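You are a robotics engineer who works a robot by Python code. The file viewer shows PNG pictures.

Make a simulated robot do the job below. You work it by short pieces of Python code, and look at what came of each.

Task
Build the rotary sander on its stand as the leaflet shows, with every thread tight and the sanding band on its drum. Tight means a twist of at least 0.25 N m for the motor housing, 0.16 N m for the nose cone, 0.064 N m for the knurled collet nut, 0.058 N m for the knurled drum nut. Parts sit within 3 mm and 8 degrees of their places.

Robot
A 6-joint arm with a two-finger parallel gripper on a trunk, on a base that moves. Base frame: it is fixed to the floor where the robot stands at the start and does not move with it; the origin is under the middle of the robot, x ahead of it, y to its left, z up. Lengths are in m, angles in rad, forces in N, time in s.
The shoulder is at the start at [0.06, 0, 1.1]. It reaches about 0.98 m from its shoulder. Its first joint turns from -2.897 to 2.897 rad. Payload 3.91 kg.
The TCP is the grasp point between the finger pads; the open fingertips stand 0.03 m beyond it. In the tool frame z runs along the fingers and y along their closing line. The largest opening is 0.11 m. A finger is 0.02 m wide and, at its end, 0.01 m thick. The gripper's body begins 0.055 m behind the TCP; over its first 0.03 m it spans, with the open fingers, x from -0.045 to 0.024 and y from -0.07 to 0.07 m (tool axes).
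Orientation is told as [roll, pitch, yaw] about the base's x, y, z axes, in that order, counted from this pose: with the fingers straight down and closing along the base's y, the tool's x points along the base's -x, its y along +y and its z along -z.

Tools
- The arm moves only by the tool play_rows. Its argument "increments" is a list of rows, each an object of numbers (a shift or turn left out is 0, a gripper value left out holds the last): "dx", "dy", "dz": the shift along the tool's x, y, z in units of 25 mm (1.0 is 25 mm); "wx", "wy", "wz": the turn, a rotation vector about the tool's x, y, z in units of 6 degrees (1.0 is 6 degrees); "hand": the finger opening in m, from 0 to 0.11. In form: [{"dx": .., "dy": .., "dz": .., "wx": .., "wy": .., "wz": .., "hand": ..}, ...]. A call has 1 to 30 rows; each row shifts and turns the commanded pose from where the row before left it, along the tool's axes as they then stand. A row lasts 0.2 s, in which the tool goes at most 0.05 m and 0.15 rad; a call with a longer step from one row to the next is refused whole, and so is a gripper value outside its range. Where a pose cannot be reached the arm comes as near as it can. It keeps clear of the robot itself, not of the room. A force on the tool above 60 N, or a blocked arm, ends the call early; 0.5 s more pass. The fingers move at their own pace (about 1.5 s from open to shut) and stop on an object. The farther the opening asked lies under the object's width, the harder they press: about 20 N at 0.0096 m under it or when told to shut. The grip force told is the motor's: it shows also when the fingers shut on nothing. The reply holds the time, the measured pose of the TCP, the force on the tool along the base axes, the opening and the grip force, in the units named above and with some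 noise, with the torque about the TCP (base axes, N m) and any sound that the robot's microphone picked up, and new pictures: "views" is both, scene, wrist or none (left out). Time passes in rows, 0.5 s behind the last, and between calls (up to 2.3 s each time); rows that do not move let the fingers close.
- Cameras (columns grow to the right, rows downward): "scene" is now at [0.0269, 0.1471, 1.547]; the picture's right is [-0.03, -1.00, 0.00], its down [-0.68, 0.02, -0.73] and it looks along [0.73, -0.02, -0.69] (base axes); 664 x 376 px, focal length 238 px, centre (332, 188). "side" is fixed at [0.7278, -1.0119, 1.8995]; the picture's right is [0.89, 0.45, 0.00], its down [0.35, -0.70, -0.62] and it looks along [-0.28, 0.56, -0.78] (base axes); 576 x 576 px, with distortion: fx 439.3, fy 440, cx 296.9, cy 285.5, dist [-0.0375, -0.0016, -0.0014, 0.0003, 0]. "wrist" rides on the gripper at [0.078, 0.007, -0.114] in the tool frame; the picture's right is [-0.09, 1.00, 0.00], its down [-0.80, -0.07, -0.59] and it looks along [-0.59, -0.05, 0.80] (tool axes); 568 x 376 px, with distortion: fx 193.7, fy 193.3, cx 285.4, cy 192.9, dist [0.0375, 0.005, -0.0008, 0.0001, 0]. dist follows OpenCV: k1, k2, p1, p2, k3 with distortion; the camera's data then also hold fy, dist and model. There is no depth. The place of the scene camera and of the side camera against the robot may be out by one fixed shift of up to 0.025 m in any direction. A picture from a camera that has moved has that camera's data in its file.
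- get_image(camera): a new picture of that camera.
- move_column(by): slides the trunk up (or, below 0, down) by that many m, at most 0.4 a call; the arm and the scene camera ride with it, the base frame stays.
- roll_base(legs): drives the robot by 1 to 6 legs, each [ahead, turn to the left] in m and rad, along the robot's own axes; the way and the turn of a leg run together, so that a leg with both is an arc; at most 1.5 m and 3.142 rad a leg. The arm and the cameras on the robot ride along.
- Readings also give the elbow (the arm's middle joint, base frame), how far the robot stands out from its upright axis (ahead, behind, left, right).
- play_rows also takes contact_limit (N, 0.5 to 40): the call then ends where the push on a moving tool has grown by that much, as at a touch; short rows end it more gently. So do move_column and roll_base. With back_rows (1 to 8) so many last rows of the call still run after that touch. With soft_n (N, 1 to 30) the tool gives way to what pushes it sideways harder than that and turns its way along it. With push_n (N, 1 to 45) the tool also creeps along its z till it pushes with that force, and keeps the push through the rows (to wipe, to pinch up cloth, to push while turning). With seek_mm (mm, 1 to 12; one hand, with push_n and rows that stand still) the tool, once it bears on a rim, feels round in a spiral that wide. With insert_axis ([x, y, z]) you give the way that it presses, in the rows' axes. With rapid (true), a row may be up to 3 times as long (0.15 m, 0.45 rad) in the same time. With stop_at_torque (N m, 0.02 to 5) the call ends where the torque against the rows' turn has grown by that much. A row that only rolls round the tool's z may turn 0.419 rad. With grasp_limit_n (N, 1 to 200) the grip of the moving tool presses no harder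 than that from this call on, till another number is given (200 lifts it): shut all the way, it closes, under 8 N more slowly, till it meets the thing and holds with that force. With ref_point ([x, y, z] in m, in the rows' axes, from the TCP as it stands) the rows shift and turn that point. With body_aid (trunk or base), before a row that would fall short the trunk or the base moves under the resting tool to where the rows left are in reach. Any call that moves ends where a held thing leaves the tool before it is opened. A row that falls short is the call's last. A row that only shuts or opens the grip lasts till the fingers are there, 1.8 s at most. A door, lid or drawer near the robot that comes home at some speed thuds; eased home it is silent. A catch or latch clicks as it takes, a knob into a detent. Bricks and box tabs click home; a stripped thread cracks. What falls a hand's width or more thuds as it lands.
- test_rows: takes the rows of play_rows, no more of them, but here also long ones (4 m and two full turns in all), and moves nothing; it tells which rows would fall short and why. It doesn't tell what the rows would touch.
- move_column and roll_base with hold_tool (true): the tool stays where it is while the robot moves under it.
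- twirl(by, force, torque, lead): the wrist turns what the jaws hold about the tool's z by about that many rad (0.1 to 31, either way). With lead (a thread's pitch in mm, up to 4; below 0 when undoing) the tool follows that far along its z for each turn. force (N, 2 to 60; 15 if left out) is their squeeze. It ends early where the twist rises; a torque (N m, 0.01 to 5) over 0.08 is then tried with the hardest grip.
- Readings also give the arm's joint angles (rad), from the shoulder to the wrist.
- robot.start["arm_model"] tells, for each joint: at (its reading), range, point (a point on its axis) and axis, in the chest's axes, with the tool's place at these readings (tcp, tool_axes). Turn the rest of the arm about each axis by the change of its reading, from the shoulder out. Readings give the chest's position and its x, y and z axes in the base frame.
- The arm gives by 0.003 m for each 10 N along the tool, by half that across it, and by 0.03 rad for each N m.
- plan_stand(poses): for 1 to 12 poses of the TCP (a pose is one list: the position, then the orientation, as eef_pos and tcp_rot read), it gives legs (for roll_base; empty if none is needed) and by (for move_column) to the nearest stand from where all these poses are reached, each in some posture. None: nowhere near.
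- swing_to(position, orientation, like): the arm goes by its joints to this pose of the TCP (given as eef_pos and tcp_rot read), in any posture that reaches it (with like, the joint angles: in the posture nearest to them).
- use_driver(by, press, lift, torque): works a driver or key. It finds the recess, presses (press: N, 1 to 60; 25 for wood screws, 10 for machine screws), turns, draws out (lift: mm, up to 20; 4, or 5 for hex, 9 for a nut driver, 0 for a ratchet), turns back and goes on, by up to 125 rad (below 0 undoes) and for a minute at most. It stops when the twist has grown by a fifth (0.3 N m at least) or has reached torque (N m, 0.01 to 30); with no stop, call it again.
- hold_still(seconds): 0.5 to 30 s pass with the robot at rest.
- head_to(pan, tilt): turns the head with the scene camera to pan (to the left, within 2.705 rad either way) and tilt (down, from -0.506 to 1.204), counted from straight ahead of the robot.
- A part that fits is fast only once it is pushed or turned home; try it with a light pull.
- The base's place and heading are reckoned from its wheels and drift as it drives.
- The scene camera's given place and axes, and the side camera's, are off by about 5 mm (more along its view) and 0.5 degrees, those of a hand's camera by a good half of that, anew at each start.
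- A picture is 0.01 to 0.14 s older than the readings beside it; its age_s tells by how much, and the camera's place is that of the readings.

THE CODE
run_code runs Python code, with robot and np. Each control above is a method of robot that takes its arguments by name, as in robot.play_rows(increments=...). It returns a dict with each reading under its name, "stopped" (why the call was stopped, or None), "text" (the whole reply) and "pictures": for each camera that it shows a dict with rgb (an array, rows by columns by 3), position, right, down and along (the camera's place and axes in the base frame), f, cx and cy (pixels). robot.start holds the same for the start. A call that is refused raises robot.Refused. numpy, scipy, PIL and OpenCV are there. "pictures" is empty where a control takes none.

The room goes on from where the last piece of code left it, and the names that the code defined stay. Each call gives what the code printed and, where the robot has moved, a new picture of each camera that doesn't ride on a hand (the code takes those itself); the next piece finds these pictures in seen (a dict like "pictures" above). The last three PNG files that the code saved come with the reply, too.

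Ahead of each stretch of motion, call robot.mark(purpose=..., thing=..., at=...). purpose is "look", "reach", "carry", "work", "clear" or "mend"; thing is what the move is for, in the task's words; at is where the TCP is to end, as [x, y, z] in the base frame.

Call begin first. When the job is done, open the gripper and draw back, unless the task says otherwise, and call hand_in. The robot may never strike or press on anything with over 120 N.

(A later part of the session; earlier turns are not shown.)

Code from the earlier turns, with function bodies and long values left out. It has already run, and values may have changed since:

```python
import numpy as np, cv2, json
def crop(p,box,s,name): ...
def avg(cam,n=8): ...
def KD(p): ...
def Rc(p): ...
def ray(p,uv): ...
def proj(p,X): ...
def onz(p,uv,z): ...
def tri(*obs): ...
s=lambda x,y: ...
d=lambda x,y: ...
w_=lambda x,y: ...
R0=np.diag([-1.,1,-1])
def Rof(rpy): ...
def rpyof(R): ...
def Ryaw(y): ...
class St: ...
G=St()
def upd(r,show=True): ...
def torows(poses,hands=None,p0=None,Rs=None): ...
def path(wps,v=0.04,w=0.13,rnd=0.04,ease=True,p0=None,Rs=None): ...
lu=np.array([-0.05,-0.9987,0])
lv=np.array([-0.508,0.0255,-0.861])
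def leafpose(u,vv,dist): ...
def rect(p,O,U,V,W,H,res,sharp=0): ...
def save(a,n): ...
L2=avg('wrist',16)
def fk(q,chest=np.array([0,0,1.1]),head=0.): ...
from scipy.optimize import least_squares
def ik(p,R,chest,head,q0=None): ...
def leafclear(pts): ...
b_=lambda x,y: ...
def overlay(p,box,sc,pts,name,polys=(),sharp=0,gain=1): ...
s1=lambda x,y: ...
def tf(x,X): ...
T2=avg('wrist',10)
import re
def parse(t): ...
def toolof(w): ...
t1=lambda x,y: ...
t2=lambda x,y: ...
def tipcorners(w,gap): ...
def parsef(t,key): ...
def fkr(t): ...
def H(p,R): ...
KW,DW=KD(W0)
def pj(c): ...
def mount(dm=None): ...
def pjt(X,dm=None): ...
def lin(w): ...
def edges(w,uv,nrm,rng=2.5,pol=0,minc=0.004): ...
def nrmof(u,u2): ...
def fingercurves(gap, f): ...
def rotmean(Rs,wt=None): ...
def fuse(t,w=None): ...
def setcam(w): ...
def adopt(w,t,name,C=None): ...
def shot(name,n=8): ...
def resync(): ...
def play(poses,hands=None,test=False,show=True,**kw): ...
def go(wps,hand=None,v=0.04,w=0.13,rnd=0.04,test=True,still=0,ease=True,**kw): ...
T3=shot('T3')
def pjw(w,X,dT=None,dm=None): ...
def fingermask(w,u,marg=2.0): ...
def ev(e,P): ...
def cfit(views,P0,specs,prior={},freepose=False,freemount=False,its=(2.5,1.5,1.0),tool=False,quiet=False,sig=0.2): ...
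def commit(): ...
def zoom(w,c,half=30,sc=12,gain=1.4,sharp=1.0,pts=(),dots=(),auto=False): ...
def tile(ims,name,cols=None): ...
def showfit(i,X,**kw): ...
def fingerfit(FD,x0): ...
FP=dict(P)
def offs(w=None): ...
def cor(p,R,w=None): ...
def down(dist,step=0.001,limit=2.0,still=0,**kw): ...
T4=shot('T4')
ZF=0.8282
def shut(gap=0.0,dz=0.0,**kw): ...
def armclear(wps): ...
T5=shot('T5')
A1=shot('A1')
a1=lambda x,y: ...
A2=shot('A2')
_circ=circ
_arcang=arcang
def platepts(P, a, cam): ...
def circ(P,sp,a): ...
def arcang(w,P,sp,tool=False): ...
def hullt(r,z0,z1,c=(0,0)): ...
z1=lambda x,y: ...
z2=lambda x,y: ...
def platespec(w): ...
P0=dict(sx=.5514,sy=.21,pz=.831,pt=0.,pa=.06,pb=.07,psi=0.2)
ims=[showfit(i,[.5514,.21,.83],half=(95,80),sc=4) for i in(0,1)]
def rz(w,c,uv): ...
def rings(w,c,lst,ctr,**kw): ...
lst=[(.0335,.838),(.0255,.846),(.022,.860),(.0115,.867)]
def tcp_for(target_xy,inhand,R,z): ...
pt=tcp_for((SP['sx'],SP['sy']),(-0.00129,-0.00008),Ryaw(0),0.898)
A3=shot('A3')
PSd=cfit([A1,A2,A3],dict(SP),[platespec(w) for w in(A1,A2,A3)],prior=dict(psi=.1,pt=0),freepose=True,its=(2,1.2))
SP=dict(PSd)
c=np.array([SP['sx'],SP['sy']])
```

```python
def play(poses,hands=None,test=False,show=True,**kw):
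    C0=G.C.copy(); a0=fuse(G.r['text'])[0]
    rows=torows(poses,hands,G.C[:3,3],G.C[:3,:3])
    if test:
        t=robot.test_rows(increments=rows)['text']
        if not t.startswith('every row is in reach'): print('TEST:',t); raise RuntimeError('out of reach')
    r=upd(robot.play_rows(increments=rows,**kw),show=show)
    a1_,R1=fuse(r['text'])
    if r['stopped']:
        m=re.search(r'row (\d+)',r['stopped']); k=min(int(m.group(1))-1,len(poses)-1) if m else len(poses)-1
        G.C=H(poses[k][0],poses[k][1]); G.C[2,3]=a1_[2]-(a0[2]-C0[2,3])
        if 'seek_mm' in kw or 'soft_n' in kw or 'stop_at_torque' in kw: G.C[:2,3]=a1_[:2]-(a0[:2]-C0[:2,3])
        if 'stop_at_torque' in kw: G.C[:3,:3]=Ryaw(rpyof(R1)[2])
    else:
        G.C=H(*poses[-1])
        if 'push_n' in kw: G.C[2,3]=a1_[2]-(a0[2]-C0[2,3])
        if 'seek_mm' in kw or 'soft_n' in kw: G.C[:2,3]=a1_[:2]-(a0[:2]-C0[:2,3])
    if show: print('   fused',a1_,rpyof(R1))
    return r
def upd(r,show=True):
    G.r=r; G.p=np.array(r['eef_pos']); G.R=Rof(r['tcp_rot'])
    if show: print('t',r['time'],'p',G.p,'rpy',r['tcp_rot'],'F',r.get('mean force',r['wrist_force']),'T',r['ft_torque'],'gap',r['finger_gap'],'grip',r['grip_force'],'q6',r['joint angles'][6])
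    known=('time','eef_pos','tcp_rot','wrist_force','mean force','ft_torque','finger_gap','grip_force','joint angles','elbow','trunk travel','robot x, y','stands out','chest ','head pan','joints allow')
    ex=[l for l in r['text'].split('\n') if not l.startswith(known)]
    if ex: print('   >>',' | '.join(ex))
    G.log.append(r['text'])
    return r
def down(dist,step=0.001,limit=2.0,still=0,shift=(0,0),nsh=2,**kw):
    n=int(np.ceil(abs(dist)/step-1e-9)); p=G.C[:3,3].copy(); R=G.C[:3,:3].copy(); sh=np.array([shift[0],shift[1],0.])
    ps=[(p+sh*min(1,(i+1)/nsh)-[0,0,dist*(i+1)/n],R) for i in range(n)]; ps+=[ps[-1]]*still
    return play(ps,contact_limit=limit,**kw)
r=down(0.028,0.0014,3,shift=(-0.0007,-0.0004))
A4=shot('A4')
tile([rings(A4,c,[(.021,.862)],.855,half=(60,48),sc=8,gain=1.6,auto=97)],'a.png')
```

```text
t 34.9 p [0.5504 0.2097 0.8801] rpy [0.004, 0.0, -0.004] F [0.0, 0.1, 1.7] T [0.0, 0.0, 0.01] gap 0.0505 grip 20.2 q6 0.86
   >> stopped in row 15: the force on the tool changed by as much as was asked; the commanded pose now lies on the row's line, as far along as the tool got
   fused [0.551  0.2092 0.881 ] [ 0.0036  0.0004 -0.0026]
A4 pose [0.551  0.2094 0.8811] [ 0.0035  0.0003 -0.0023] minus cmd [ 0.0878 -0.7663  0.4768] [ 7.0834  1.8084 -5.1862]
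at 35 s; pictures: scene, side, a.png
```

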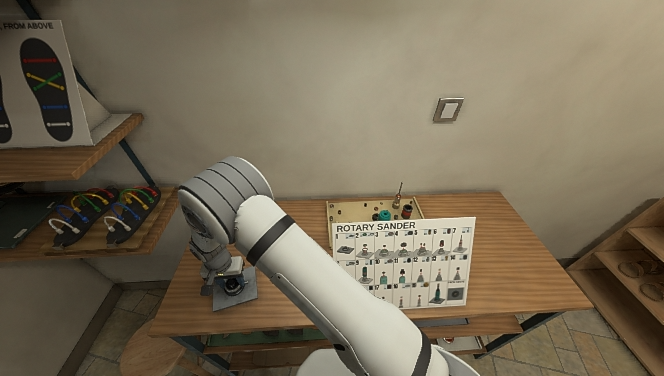

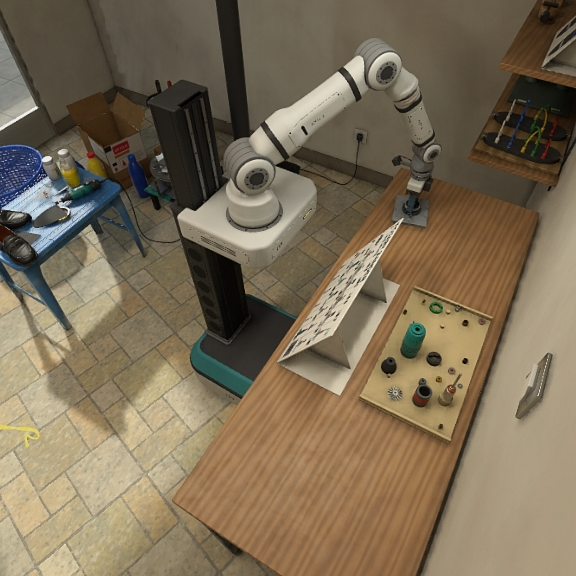

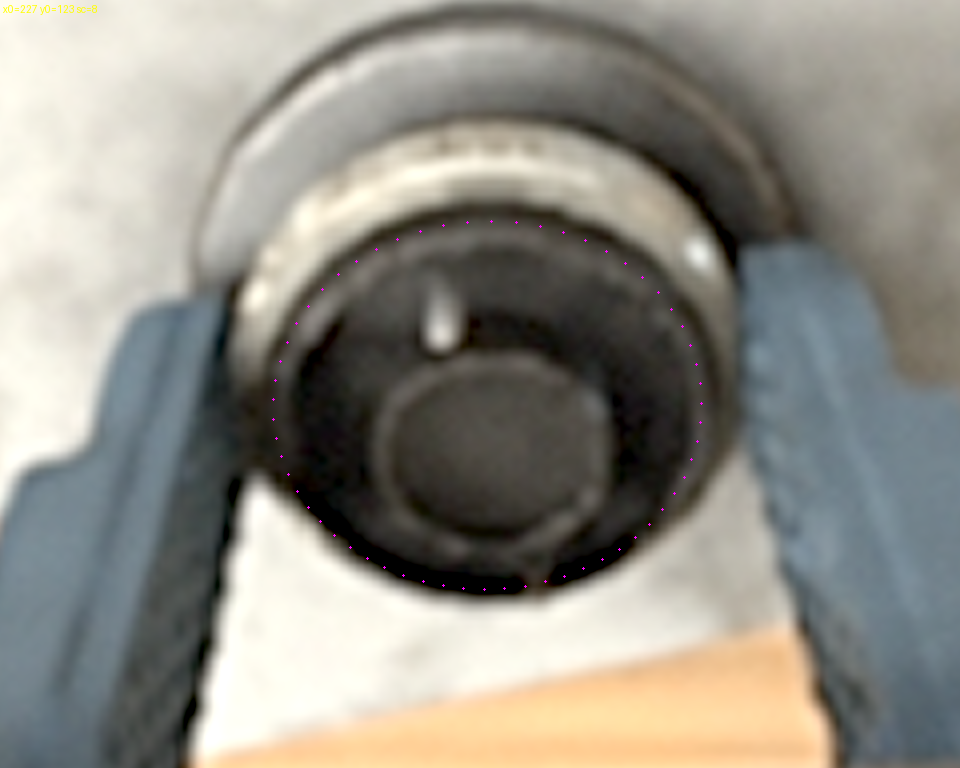

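```python
lst=[(.025,.850),(.0215,.8635)]
tile([rings(w,c,lst,.85,half=34,sc=11,gain=1.3,auto=60,sharp=2) for w in(A1,A2)],'a.png')
save(rect(L2,np.array([0.593,-0.113,1.097])+0.135*lu+0.085*lv,lu,lv,0.115,0.042,0.00008,2.5),'b.png') if False else None
T_=np.array([0.593,-0.113,1.097])
save(rect(L2,T_+0.02*lu+0.07*lv,lu,lv,0.23,0.06,0.00014,2.5),'b.png')
```

```text
at 35 s; pictures: a.png, b.png
```

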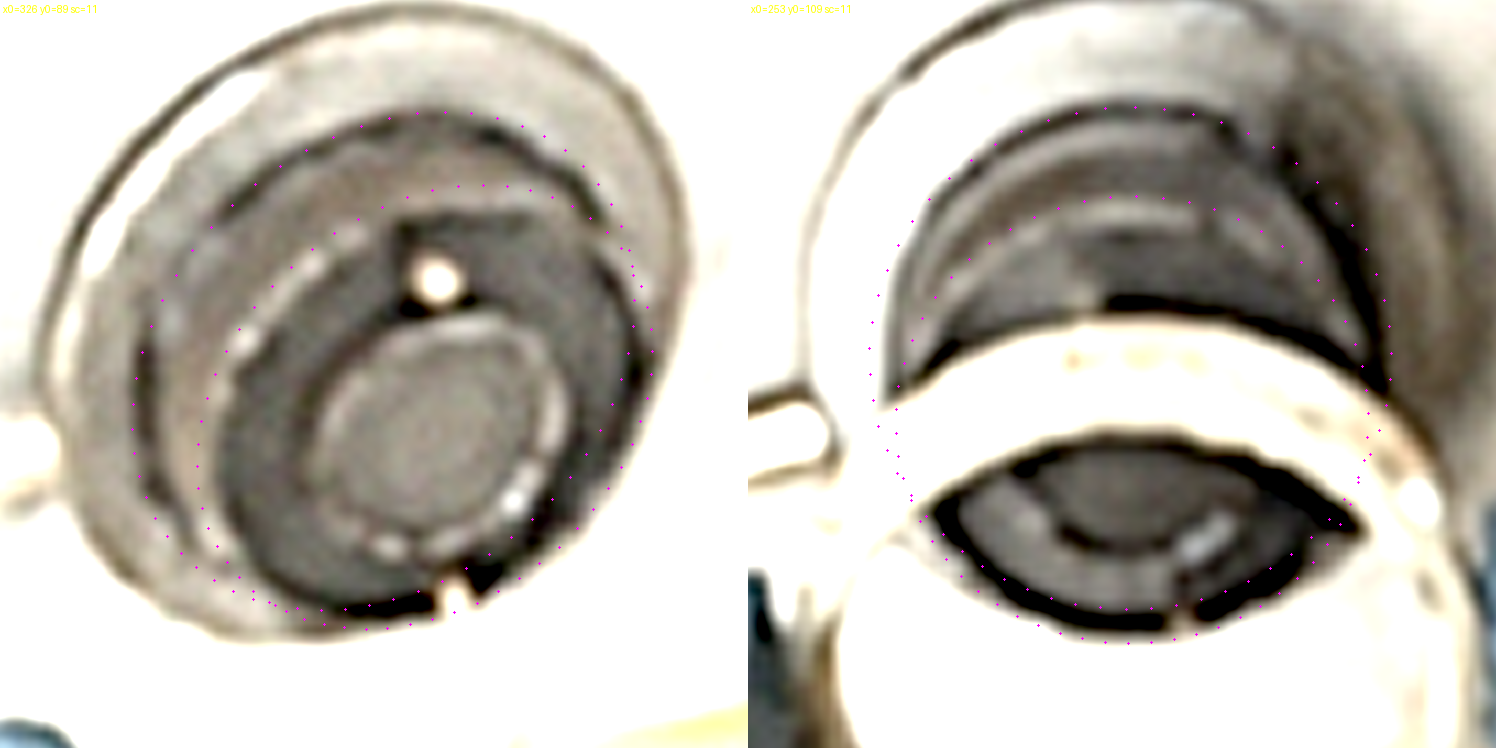

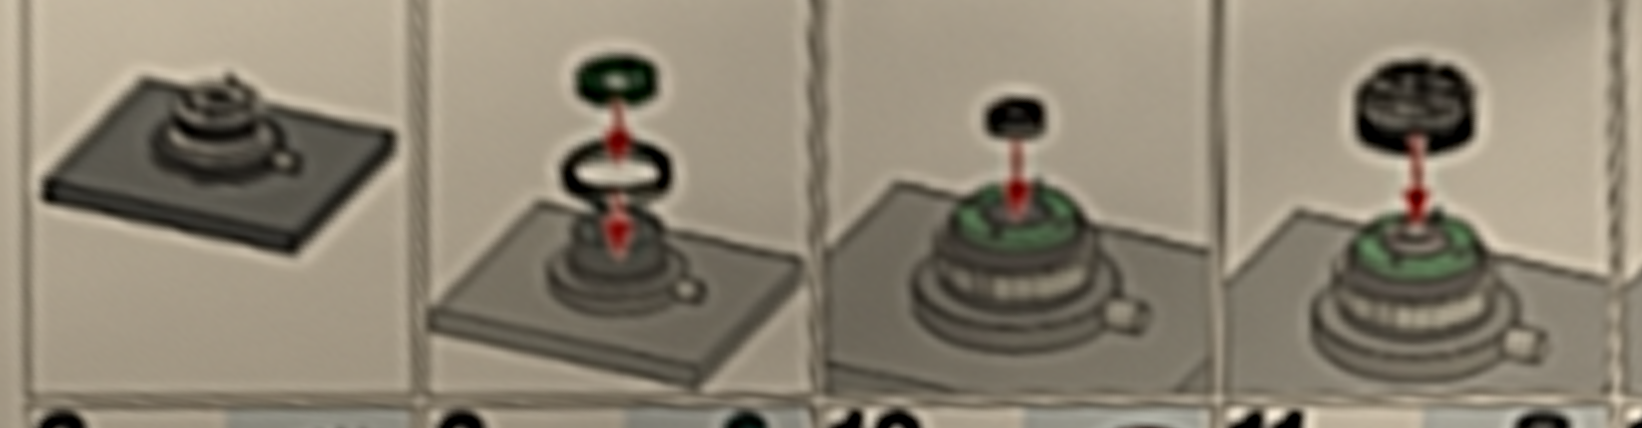

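```python
def blob(w,u0,rad=3.0,sign=-1,ch=1,it=4):
    L=lin(w)[...,ch]; u=np.array(u0,float)
    x0,y0=int(round(u[0])),int(round(u[1])); h=int(rad+2); yy,xx=np.mgrid[y0-h:y0+h+1,x0-h:x0+h+1]; v=L[yy,xx]; m=np.hypot(xx-u[0],yy-u[1])<=rad+.5
    def f(q):
        dx,dy=xx-q[0],yy-q[1]; return ((q[2]+q[3]*np.exp(-.5*((dx*q[4]+dy*q[6])**2+(dy*q[5])**2))+q[7]*dx+q[8]*dy)-v)[m]
    bg=np.median(v[m]); s_=least_squares(f,[u[0],u[1],bg,sign*np.ptp(v[m]),.7,.7,0,0,0]); return s_.x[:2]
t3=lambda x,y:(130+x/3.7-.5,y/3.7-.5)
gz=FP['gz']
hs=[onz(T3,blob(T3,t3(*u),4),gz) for u in((911,259),(1087,176))]
for w in(T3,T2,T4):
    try:
        h=[onz(w,blob(w,pjw(w,q)[0],3.5),gz) for q in hs]; dv=h[1]-h[0]; print((h[0]+h[1])/2,np.linalg.norm(dv),np.degrees(np.arctan2(dv[1],dv[0])))
    except Exception as e: print(e)
pin=lambda sg,z=.8713:np.array([c[0]+sg*.0158*np.cos(.21),c[1]+sg*.0158*np.sin(.21),z])
robot.mark(purpose='clear',thing='trim ring',at=[0.551,0.209,0.93])
play([(G.C[:3,3].copy(),G.C[:3,:3].copy())],[0.060])
robot.mark(purpose='reach',thing='green board',at=[FP['gx'],FP['gy'],0.859])
p=G.C[:3,3].copy()
wps=[(p+[0,0,0.06],Ryaw(0)),([0.74,-0.02,0.96],Ryaw(0)),([FP['gx'],FP['gy'],0.93],Ryaw(0)),([FP['gx'],FP['gy'],0.89],Ryaw(0))]
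armclear(wps)
go(wps,hand=0.054,rnd=0.05) if False else None
```

```text
[ 0.7483 -0.166   0.8348] 0.03153938766047414 107.4663012440209
[ 0.7484 -0.1657  0.8348] 0.031644635445581264 107.49811492643076
[ 0.7482 -0.1663  0.8348] 0.03151961970839834 106.91548287971567
t 35.8 p [0.5505 0.21   0.8799] rpy [-0.006, 0.002, 0.008] F [-0.04, -0.01, 0.44] T [0.01, -0.01, -0.03] gap 0.0607 grip 0.2 q6 0.862
   fused [0.5506 0.2102 0.8809] [-0.0047  0.0017  0.0075]
arm axis clear 0.145 camera/body clear 0.089
at 36 s; pictures: scene, side
```

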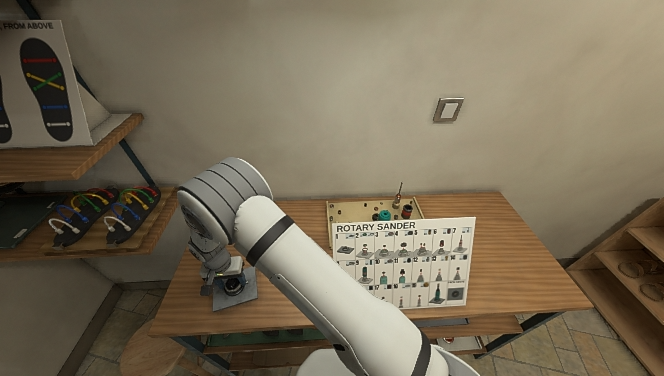

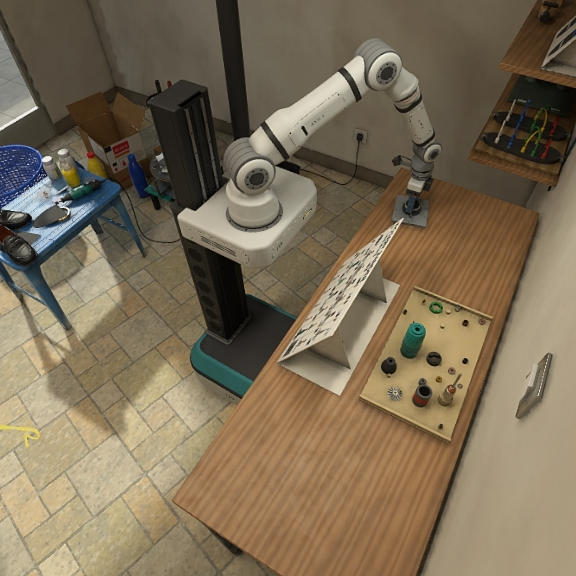

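```python
A5=shot('A5')
go(wps,hand=0.056,rnd=0.05)
B1=shot('B1')
def fitgreen(views,P0,**kw):
    specs=[('gx','gy','gz','go','far',[1,0,0.2]),('gx','gy','gz','gi','near',[-1,0,-0.2]),('gx','gy','gb','go','near',[1,0,0.2]),('gx','gy','gb','gi','far',[-1,0,-0.2])]
    return cfit(views,P0,specs,**kw)
Pg=fitgreen([B1],{k:FP[k] for k in('gx','gy','gz','go','gi','gb')},prior=dict(gz=2e-4,gb=2e-4,go=1e-4,gi=1e-4))
print('rel',np.array([Pg['gx'],Pg['gy']])-B1['T'][0][:2])
tile([showfit(0,[Pg['gx'],Pg['gy'],.834],half=(70,50),sc=5),rings(A5,c,[(.0215,.8635)],.86,half=(50,50),sc=7,gain=1.6,auto=97)],'a.png')
```

```text
A5 pose [0.5506 0.2102 0.881 ] [-0.0048  0.0017  0.0074] minus cmd [-0.2599  0.0717  0.386 ] [-1.297   3.2418  4.5287]
t 39.4 p [ 0.7487 -0.167   0.8882] rpy [0.002, -0.001, -0.001] F [-0.3, 0.1, 0.0] T [-0.01, 0.01, 0.04] gap 0.0564 grip 0.1 q6 0.094
   fused [ 0.7486 -0.1669  0.8895] [ 0.0037 -0.0008 -0.0011]
B1 pose [ 0.7484 -0.1666  0.8894] [ 0.0043 -0.0009 -0.0011] minus cmd [-0.0829 -0.2493 -0.6484] [ 4.3426 -0.9287 -1.0994]
fit n 101 mad px 0.148 gx=748.68(0.08) gy=-166.15(0.07) gz=834.67(0.18) go=19.24(0.06) gi=11.78(0.07) gb=828.33(0.18)
rel [0.0003 0.0004]
at 39 s; pictures: scene, side, a.png
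```

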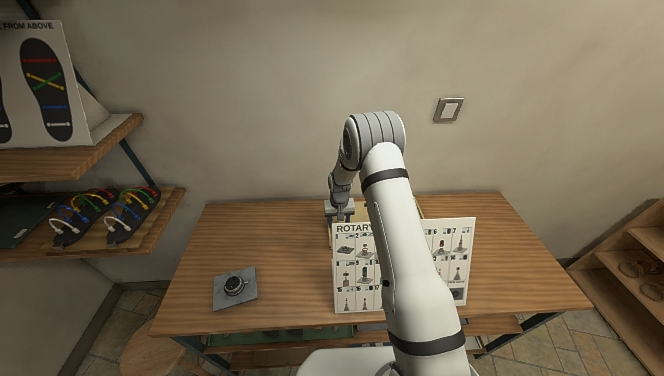

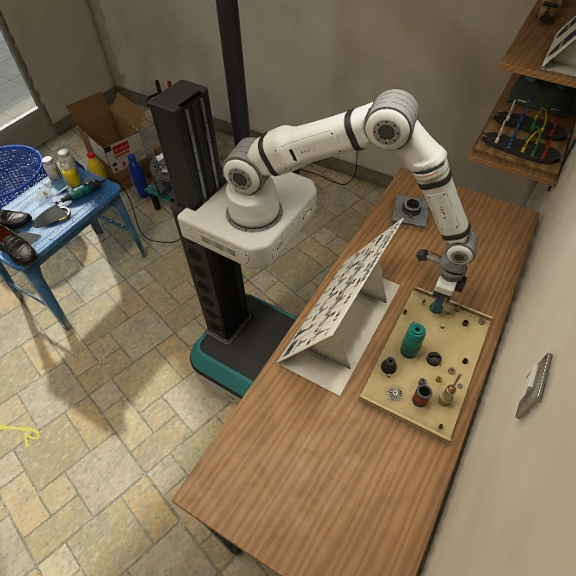

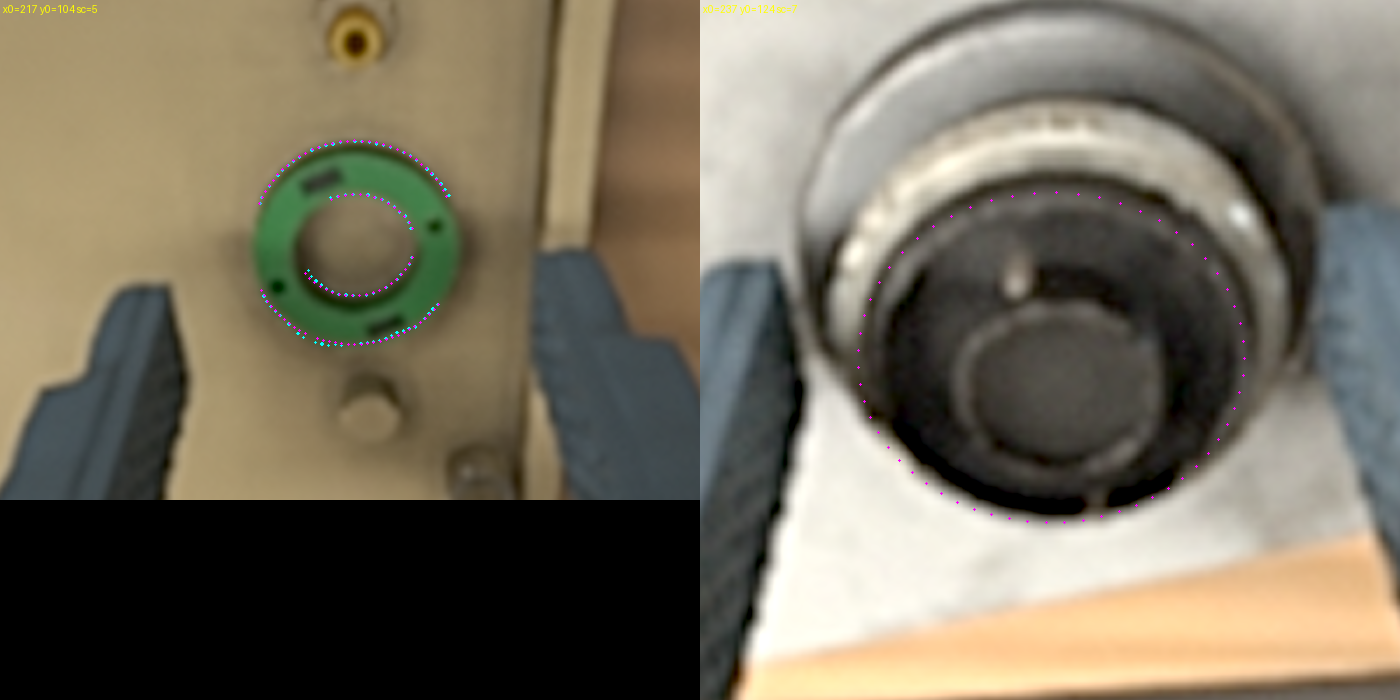

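```python
for u in((217+548/5,104+150/5),(217+592/5,104+150/5)): print('rail',onz(B1,u,0.839))
dxy=np.array([Pg['gx'],Pg['gy']])-B1['T'][0][:2]
p=G.C[:3,3]+np.r_[dxy,0]; p[2]=G.C[2,3]+(ZF+0.031-B1['T'][0][2])
print(p)
go([(p,Ryaw(0))],hand=0.046,v=0.012)
B2=shot('B2',4)
tile([zoom(B2,(285,165),(70,45),7,gain=1.5)],'a.png')
```

```text
rail [ 0.731  -0.1314  0.839 ]
rail [ 0.7317 -0.124   0.839 ]
[ 0.7488 -0.1659  0.8598]
t 40.4 p [ 0.7484 -0.1669  0.8707] rpy [0.017, -0.007, 0.0] F [-5.2, -3.7, 26.2] T [0.78, 0.01, 0.03] gap 0.0458 grip 0.0 q6 0.066
   fused [ 0.7488 -0.1664  0.8715] [ 0.0173 -0.0071  0.0012]
B2 pose [ 0.7489 -0.1665  0.8715] [ 0.0175 -0.007   0.0009] minus cmd [ 0.0971 -0.5576 11.6223] [17.4843 -6.972   0.9789]
at 40 s; pictures: scene, side, a.png
```

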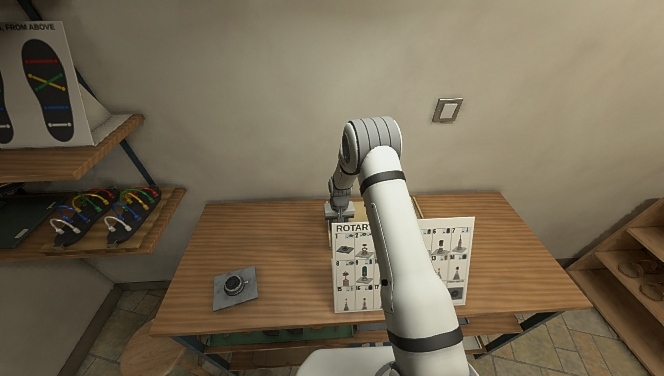

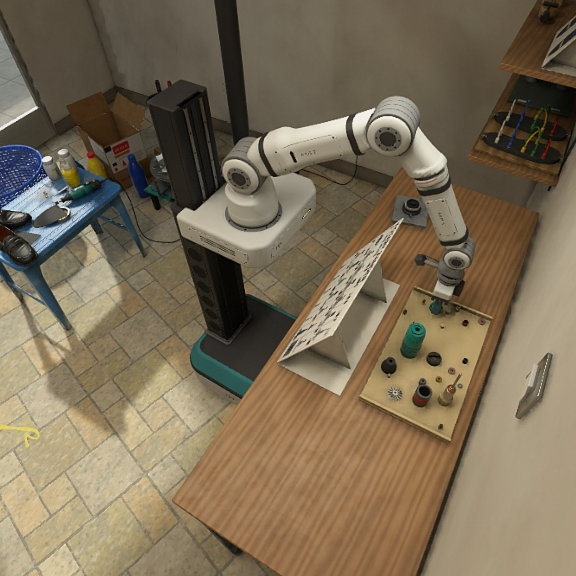

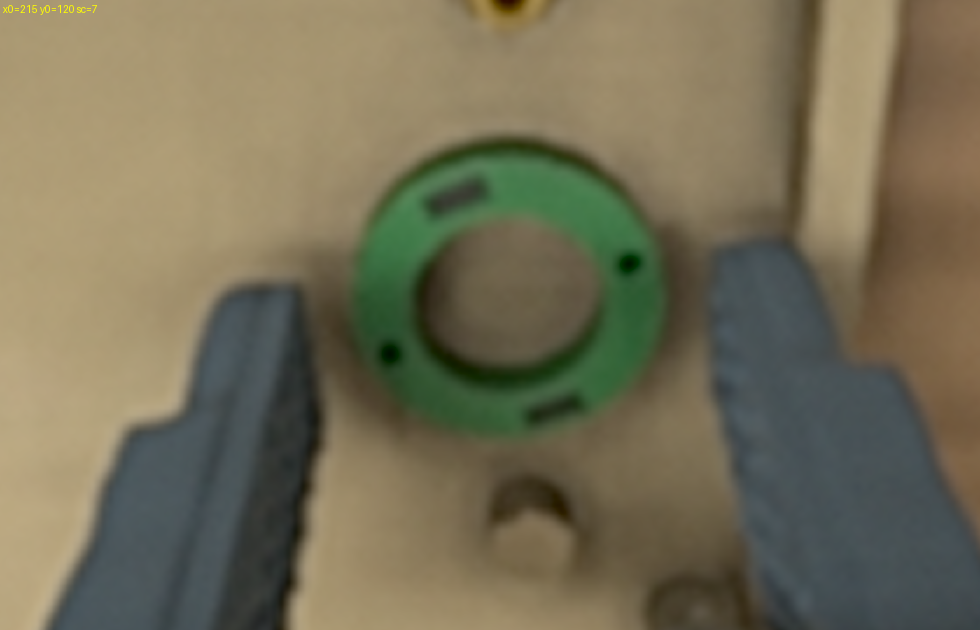

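```python
robot.mark(purpose='mend',thing='green board',at=[0.7487,-0.1675,0.859])
p=G.C[:3,3].copy(); Ry=Ryaw(-0.05)
play([(p+[0,0,0.008],Ryaw(0)),(p+[0,0,0.0145],Ryaw(-0.025)),(p+[0,-0.001,0.0145],Ry),(p+[0,-0.001,0.0145],Ry)],[None,None,0.0425,0.0425])
B3=shot('B3',6)
Pg=fitgreen([B3],{k:FP[k] for k in('gx','gy','gz','go','gi','gb')},prior=dict(gz=2e-4,gb=2e-4,go=1e-4,gi=1e-4))
print('rel',np.array([Pg['gx'],Pg['gy']])-B3['T'][0][:2])
tile([zoom(B3,(285,165),(70,45),8,gain=1.5)],'a.png')
```

```text
t 41.3 p [ 0.7486 -0.1673  0.874 ] rpy [0.001, -0.001, -0.045] F [-1.2, 0.5, 0.9] T [0.02, 0.02, -0.03] gap 0.043 grip 0.1 q6 0.147
   fused [ 0.7496 -0.167   0.8744] [ 0.0005 -0.0011 -0.0447]
B3 pose [ 0.7493 -0.1668  0.8742] [ 0.0002 -0.0013 -0.0448] minus cmd [ 0.4925  0.0654 -0.1104] [ 0.1751 -1.2824  5.2458]
fit n 106 mad px 0.14 gx=749.77(0.09) gy=-166.44(0.06) gz=834.70(0.17) go=19.25(0.06) gi=11.79(0.07) gb=828.31(0.18)
rel [0.0005 0.0004]
at 41 s; pictures: scene, side, a.png
```

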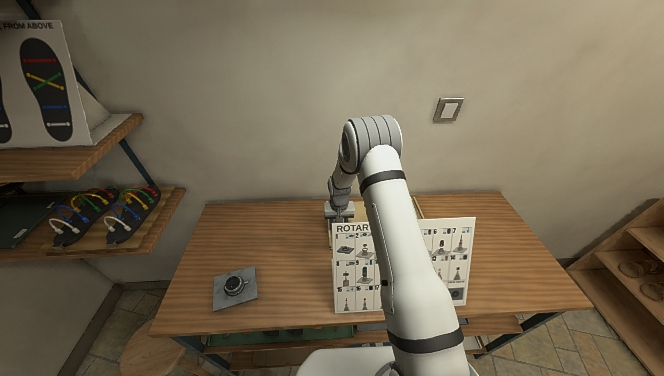

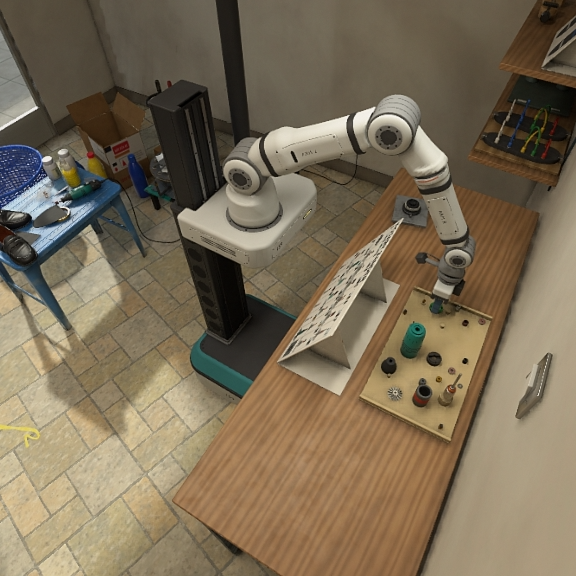

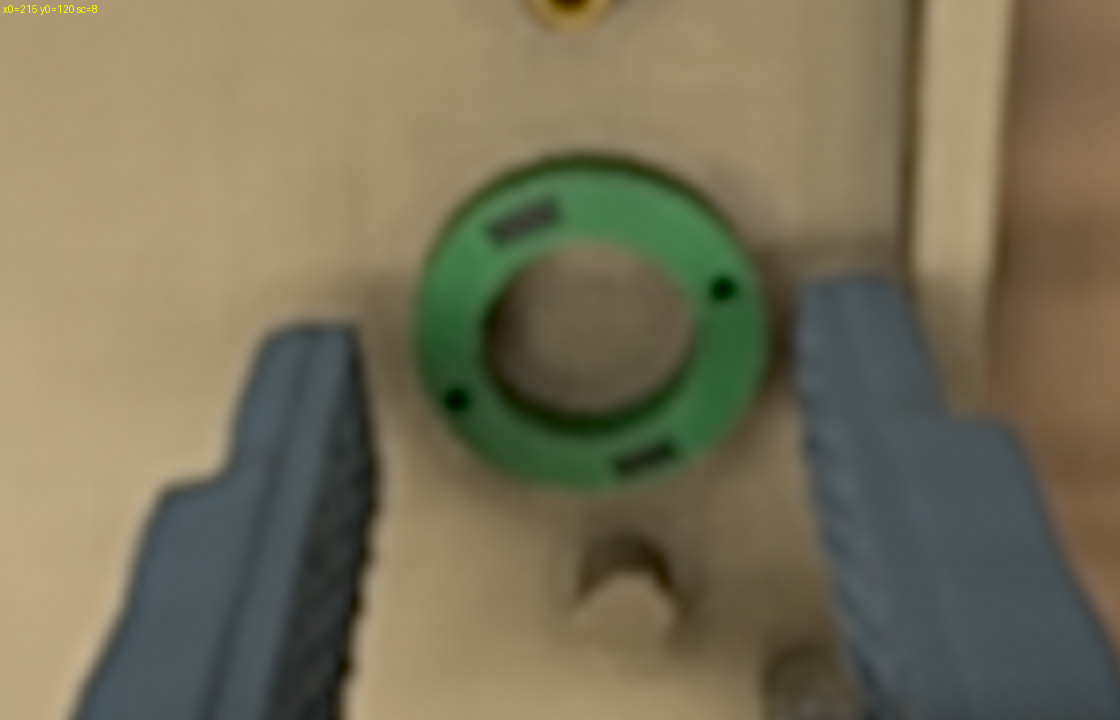

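```python
robot.mark(purpose='reach',thing='green board',at=[0.7495,-0.1668,0.859])
r=down(B3['T'][0][2]-(ZF+0.031),0.003,3,shift=(0.0003,0))
if not r['stopped']:
    shut()
    B4=shot('B4')
    zb=B4['T'][0][2]-ZF
    Ph=fitgreen([B4],dict(gx=0,gy=0,gz=zb-.0064,gb=zb,go=.01925,gi=.0118),prior=dict(gz=3e-4,gb=3e-4,go=1e-4,gi=1e-4),tool=True)
    tile([showfit(0,[0,0,.025],half=(50,40),sc=9)],'a.png')
```

```text
t 42.8 p [ 0.7482 -0.1669  0.8601] rpy [-0.001, 0.001, -0.045] F [0.2, -0.2, -0.1] T [0.0, 0.0, 0.0] gap 0.043 grip 0.0 q6 0.15
   fused [ 0.7496 -0.1668  0.8597] [-0.0007  0.001  -0.0459]
t 43.8 p [ 0.7506 -0.1671  0.8609] rpy [-0.001, 0.001, -0.045] F [0.23, -0.08, -0.01] T [0.02, 0.0, 0.01] gap 0.0374 grip 20.1 q6 0.15
   fused [ 0.7507 -0.1669  0.8603] [-0.0009  0.0021 -0.046 ]
B4 pose [ 0.7503 -0.167   0.8599] [-0.0007  0.0022 -0.0462] minus cmd [ 1.259  -0.1386  0.636 ] [-0.5761  2.2699  3.8237]
fit n 108 mad px 0.142 gx=0.17(0.12) gy=-0.04(0.06) gz=25.19(0.23) gb=31.84(0.24) go=19.29(0.06) gi=11.80(0.07)
at 44 s; pictures: scene, side, a.png
```

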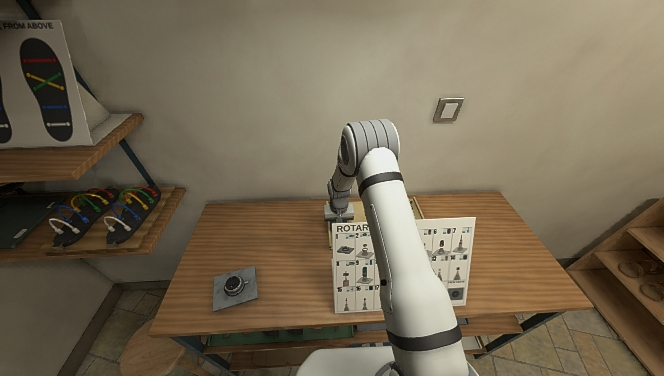

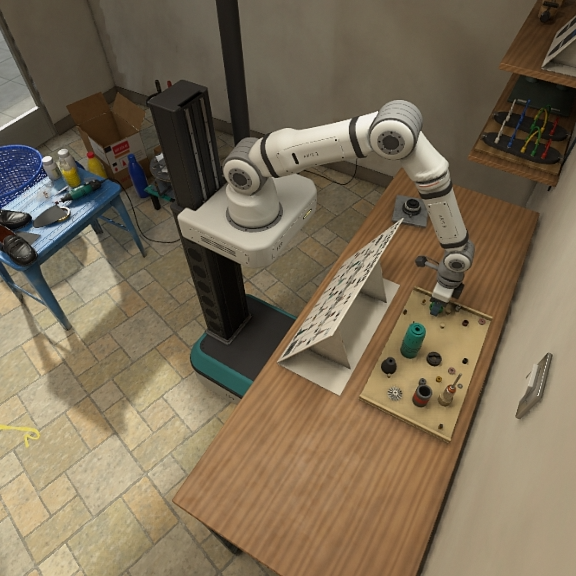

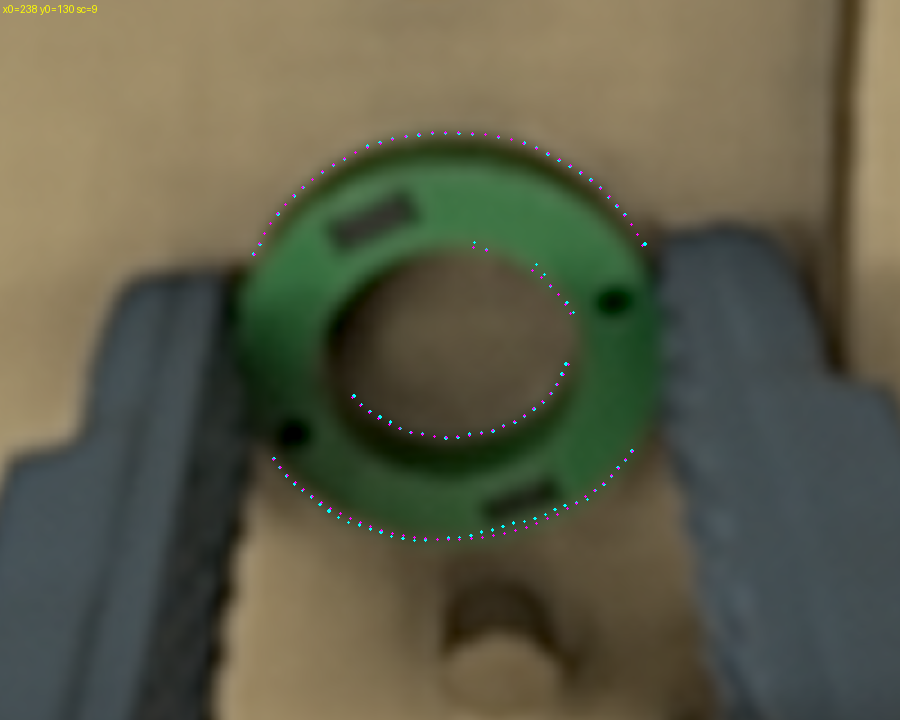

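```python
def ont(uv,z,dm=None):
    t,R=mount(dm); n=cv2.undistortPoints(np.array(uv,float).reshape(1,1,2),KW,DW).ravel(); d_=R@np.array([n[0],n[1],1]); return t+d_*(z-t[2])/d_[2]
zz=lambda x0,y0,sc:(lambda x,y:(x0+x/sc-.5,y0+y/sc-.5))
f=zz(238,130,9); hh=[ont(blob(B4,f(*u),3.2),Ph['gz']) for u in((292,433),(613,301))]; dv=hh[1]-hh[0]; print(hh,(hh[0]+hh[1])/2,np.linalg.norm(dv))
def yaw_for(dv_tool,ang,near):
    v=R0@np.r_[dv_tool[:2],0]; a=ang-np.arctan2(v[1],v[0]); return a+np.pi*np.round((near-a)/np.pi)
for w in(A3,A4,A5):
    w['occ']=A2['occ']
PSd=cfit([A1,A2,A3,A4,A5],dict(SP),[platespec(w) for w in(A1,A2,A3,A4,A5)],prior=dict(psi=.1,pt=0),freepose=True,its=(2,1.2)); commit(); SP=dict(PSd); c=np.array([SP['sx'],SP['sy']])
for w in(A1,A3,A4,A5):
    a=onz(w,blob(w,pjw(w,pin(-1))[0],2.5,+1),.8713); print(a[:2]-c,np.degrees(np.arctan2(*(c-a[:2])[::-1])))
yg=yaw_for(dv,SP['psi'],1.4); print(yg)
p=G.C[:3,3].copy()
wps=[(p+[0,-0.001,0.08],Ryaw(-0.05)),([0.73,-0.0,0.97],Ryaw(0.4)),([c[0],c[1],0.965],Ryaw(yg)),([c[0],c[1],0.925],Ryaw(yg))]
armclear(wps)
robot.mark(purpose='carry',thing='green board',at=[c[0],c[1],0.895])
go(wps,rnd=0.05)
A6=shot('A6')
A6['occ']=[hullt(.0195,.025,.032)]
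tile([rings(A6,c,[(.0215,.8635)],.87,half=(80,60),sc=7,gain=1.6,auto=97)],'a.png')
```

```text
[array([-0.006 , -0.0149,  0.0252]), array([0.0054, 0.0147, 0.0252])] [-0.0003 -0.0001  0.0252] 0.03173859389539478
fit n 585 mad px 0.22 sx=551.85(0.38) sy=209.45(0.19) pz=831.83(0.80) pa=59.27(0.25) pb=69.34(0.28) psi=201.72(0.71)
dT [[ 0.2564  0.0769 -0.2241 -0.1373 -0.1635 -0.1899]
 [-0.0767  0.1425  0.5391  0.0797  0.2001 -0.3147]
 [-0.2753  0.3492 -0.2398  0.3667 -0.1729  0.1848]
 [-0.1549  0.0121  0.0314 -0.2589  0.5615  0.5996]
 [ 0.251  -0.5799 -0.106  -0.699  -0.0154 -0.4766]]
[-0.0156 -0.0034] 12.19137860207139
[-0.015 -0.003] 11.310256647963422
[-0.0154 -0.0032] 11.71453476581142
[-0.0153 -0.0031] 11.565829444056275
1.4043314992687832
arm axis clear 0.14 camera/body clear 0.082
t 47.6 p [0.5514 0.2098 0.9265] rpy [0.002, 0.003, 1.404] F [1.3, -0.7, -0.2] T [-0.01, -0.01, -0.01] gap 0.0374 grip 20.2 q6 -0.541
   fused [0.5527 0.2089 0.9262] [0.0018 0.0027 1.4036]
A6 pose [0.5525 0.209  0.9263] [0.0019 0.0029 1.4036] minus cmd [ 0.6868 -0.4444  1.3027] [-2.528   2.3378 -0.7041]
at 48 s; pictures: scene, side, a.png
```

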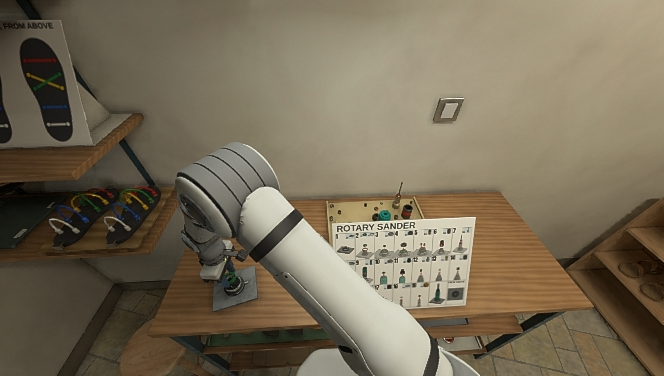

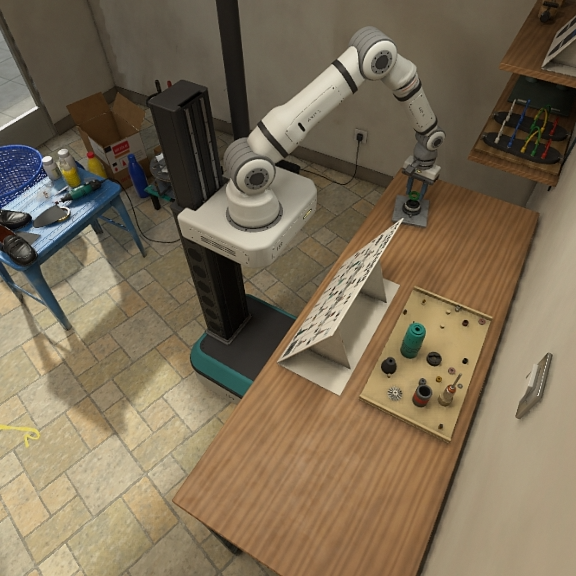

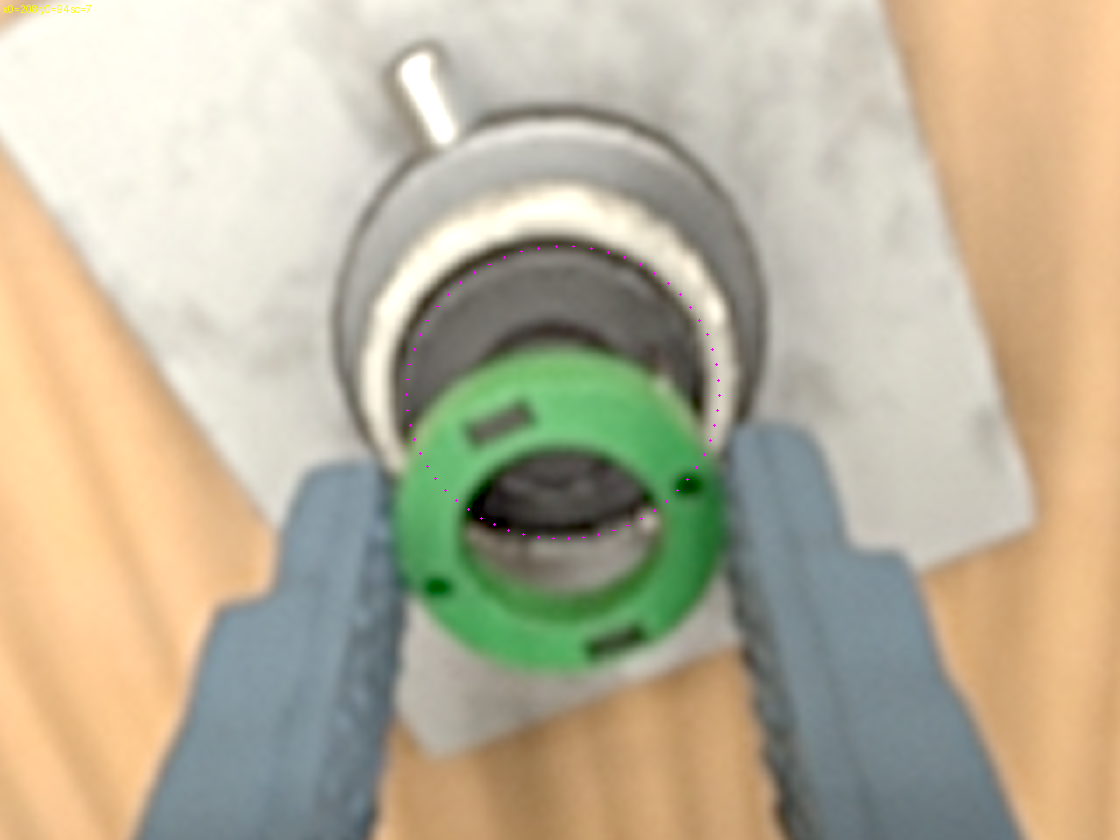

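```python
SV=[A1,A2,A3,A4,A5,A6]
PSd=cfit(SV,dict(SP),[platespec(w) for w in SV],prior=dict(psi=.1,pt=0),freepose=True,freemount=True,its=(3,2,1.2))
tile([showfit(5,[.5514,.21,.83],half=(110,95),sc=4),showfit(2,[.5514,.21,.83],half=(110,95),sc=4)],'a.png')
for w in SV: print((parse(w['text'])[0]-w['T0'][0])*1e3,(fkr(w['text'])[0]+G.fkb-w['T0'][0])*1e3,(w['tool'][0]-G.cb-w['T0'][0])*1e3)
```

```text
fit n 707 mad px 0.216 sx=552.22(0.29) sy=209.53(0.19) pz=831.05(0.72) pa=59.43(0.20) pb=69.61(0.23) psi=200.76(1.15)
dT [[ 0.4959 -0.0724 -0.0562 -0.0838 -0.5813 -0.3581]
 [ 0.1498  0.2544  0.6535  0.1879 -0.0119 -0.4481]
 [-0.1115  0.4659 -0.2638  0.4922 -0.2952 -0.0676]
 [-0.0315  0.1241 -0.0462 -0.1241  0.3873  0.386 ]
 [ 0.3767 -0.4607 -0.1799 -0.5627 -0.15   -0.7527]
 [-0.8789 -0.3103 -0.106  -0.5906  0.7921  0.8726]]
dm [ 0.8721 -1.8123  2.3205 -2.5341 -2.702   3.0663] [0.2219 0.1989 0.4123 0.8731 1.2532 0.9964]
[-0.2149  0.2983  0.4143] [ 0.1421 -0.1993 -0.2426] [ 0.0024  0.001  -0.0719]
[-0.0949  0.6596  0.5271] [ 0.1329 -0.5422 -0.2114] [-0.1492  0.2195 -0.2999]
[ 0.1371 -0.4327  0.2627] [ 0.2184 -0.2209 -0.3471] [-0.6637  1.0916  0.3685]
[-0.5784  0.3141 -1.0086] [ 0.415  -0.4405  0.5393] [-0.0629  0.4951  0.2851]
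[-0.1307 -0.2239 -1.1178] [0.0361 0.0841 0.4768] [0.1093 0.1396 0.5752]
[-1.1373  0.7932  0.1973] [ 0.9772 -0.7043 -0.2256] [-0.4692  0.3761  0.2016]
at 48 s; pictures: a.png
```

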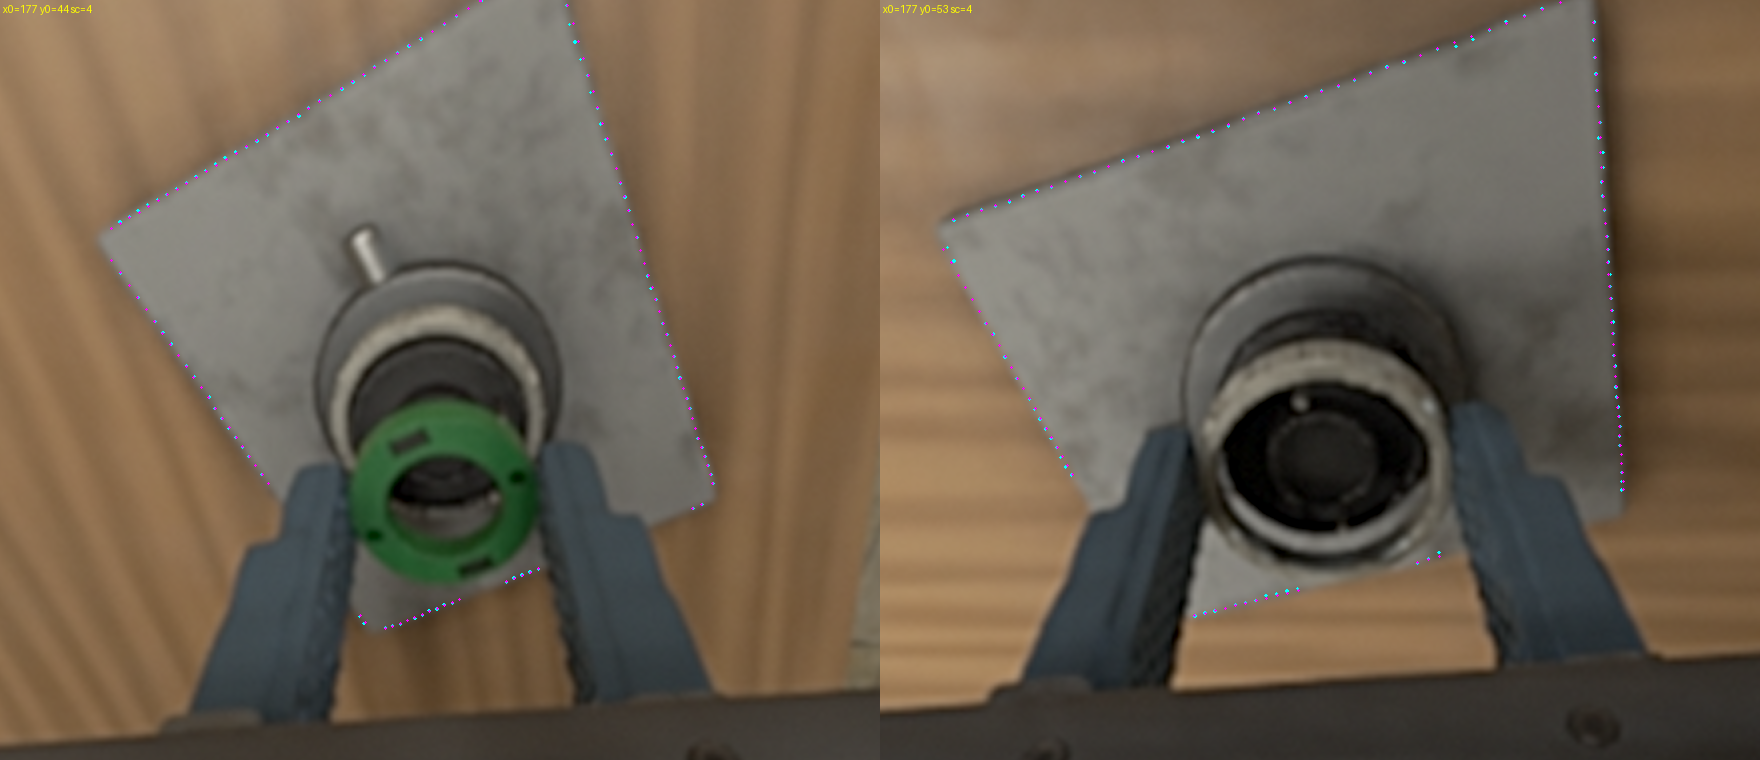

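```python
commit(); SP=dict(PSd); c=np.array([SP['sx'],SP['sy']])
def locate(w,occ=None,quiet=True,its=(2.5,1.5,1.2)):
    if occ is not None: w['occ']=occ
    keep=G.fit if hasattr(G,'fit') else None
    cfit([w],dict(SP),[platespec(w)],prior={k:0 for k in SP},freepose=True,its=its,quiet=quiet); dT=G.fit['dT'][0]; n=sum(len(o[2]) for o in G.fit['ob']); commit()
    print('located n',n,'dT',dT*1e3)
    if not any(w is v for v in SV): SV.append(w)
def err(w,ih):
    X=w['T'][0]+w['T'][1]@np.array(ih); return X[:2]-c, X[2]
def greenhand(w):
    Ph=fitgreen([w],dict(gx=0,gy=0,gz=.0252,gb=.0318,go=.01925,gi=.0118),prior=dict(gz=3e-4,gb=3e-4,go=1e-4,gi=1e-4),tool=True) if False else None
    hh_=[ont(blob(w,pjt(h)[0],3.2),.0252) for h in hh]; m=(hh_[0]+hh_[1])/2; dv=w['T'][1]@(hh_[1]-hh_[0])
    print('holes mid',m*1e3,'angle err deg',np.degrees((np.arctan2(dv[1],dv[0])-SP['psi']+np.pi/2)%np.pi-np.pi/2)); return m
m=greenhand(A6); e,zb=err(A6,[m[0],m[1],.0318]); print(e*1e3,zb)
p=G.C[:3,3]-np.r_[e,zb-0.8745]
go([(p,G.C[:3,:3].copy())],v=0.012)
A7=shot('A7'); locate(A7,A6['occ']); m=greenhand(A7); e,zb=err(A7,[m[0],m[1],.0318]); print('err',e*1e3,zb)
tile([rings(A7,c,[(.0215,.8625),(.0115,.868)],.87,half=(55,45),sc=10,gain=1.6,auto=97)],'a.png')
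```

```text
holes mid [ 0.0614 -0.2107 25.2   ] angle err deg -1.1628410991896598
[-0.46   -1.0329] 0.8943966341304385
t 48.6 p [0.5504 0.2099 0.9059] rpy [0.002, 0.003, 1.404] F [0.5, 0.1, 0.0] T [0.0, 0.02, -0.01] gap 0.0374 grip 20.0 q6 -0.539
   fused [0.5521 0.2098 0.9054] [0.0021 0.0032 1.4037]
A7 pose [0.5522 0.21   0.9053] [0.0019 0.0035 1.4031] minus cmd [-0.0917 -0.5228  0.2295] [-3.1656  2.4427 -1.268 ]
located n 125 dT [-0.3658 -0.2387  0.1084 -0.5862  0.3136  0.423 ]
holes mid [ 0.0512  0.0803 25.2   ] angle err deg -0.8787665490891559
err [-0.539   0.0315] 0.873642021454716
at 49 s; pictures: scene, side, a.png
```

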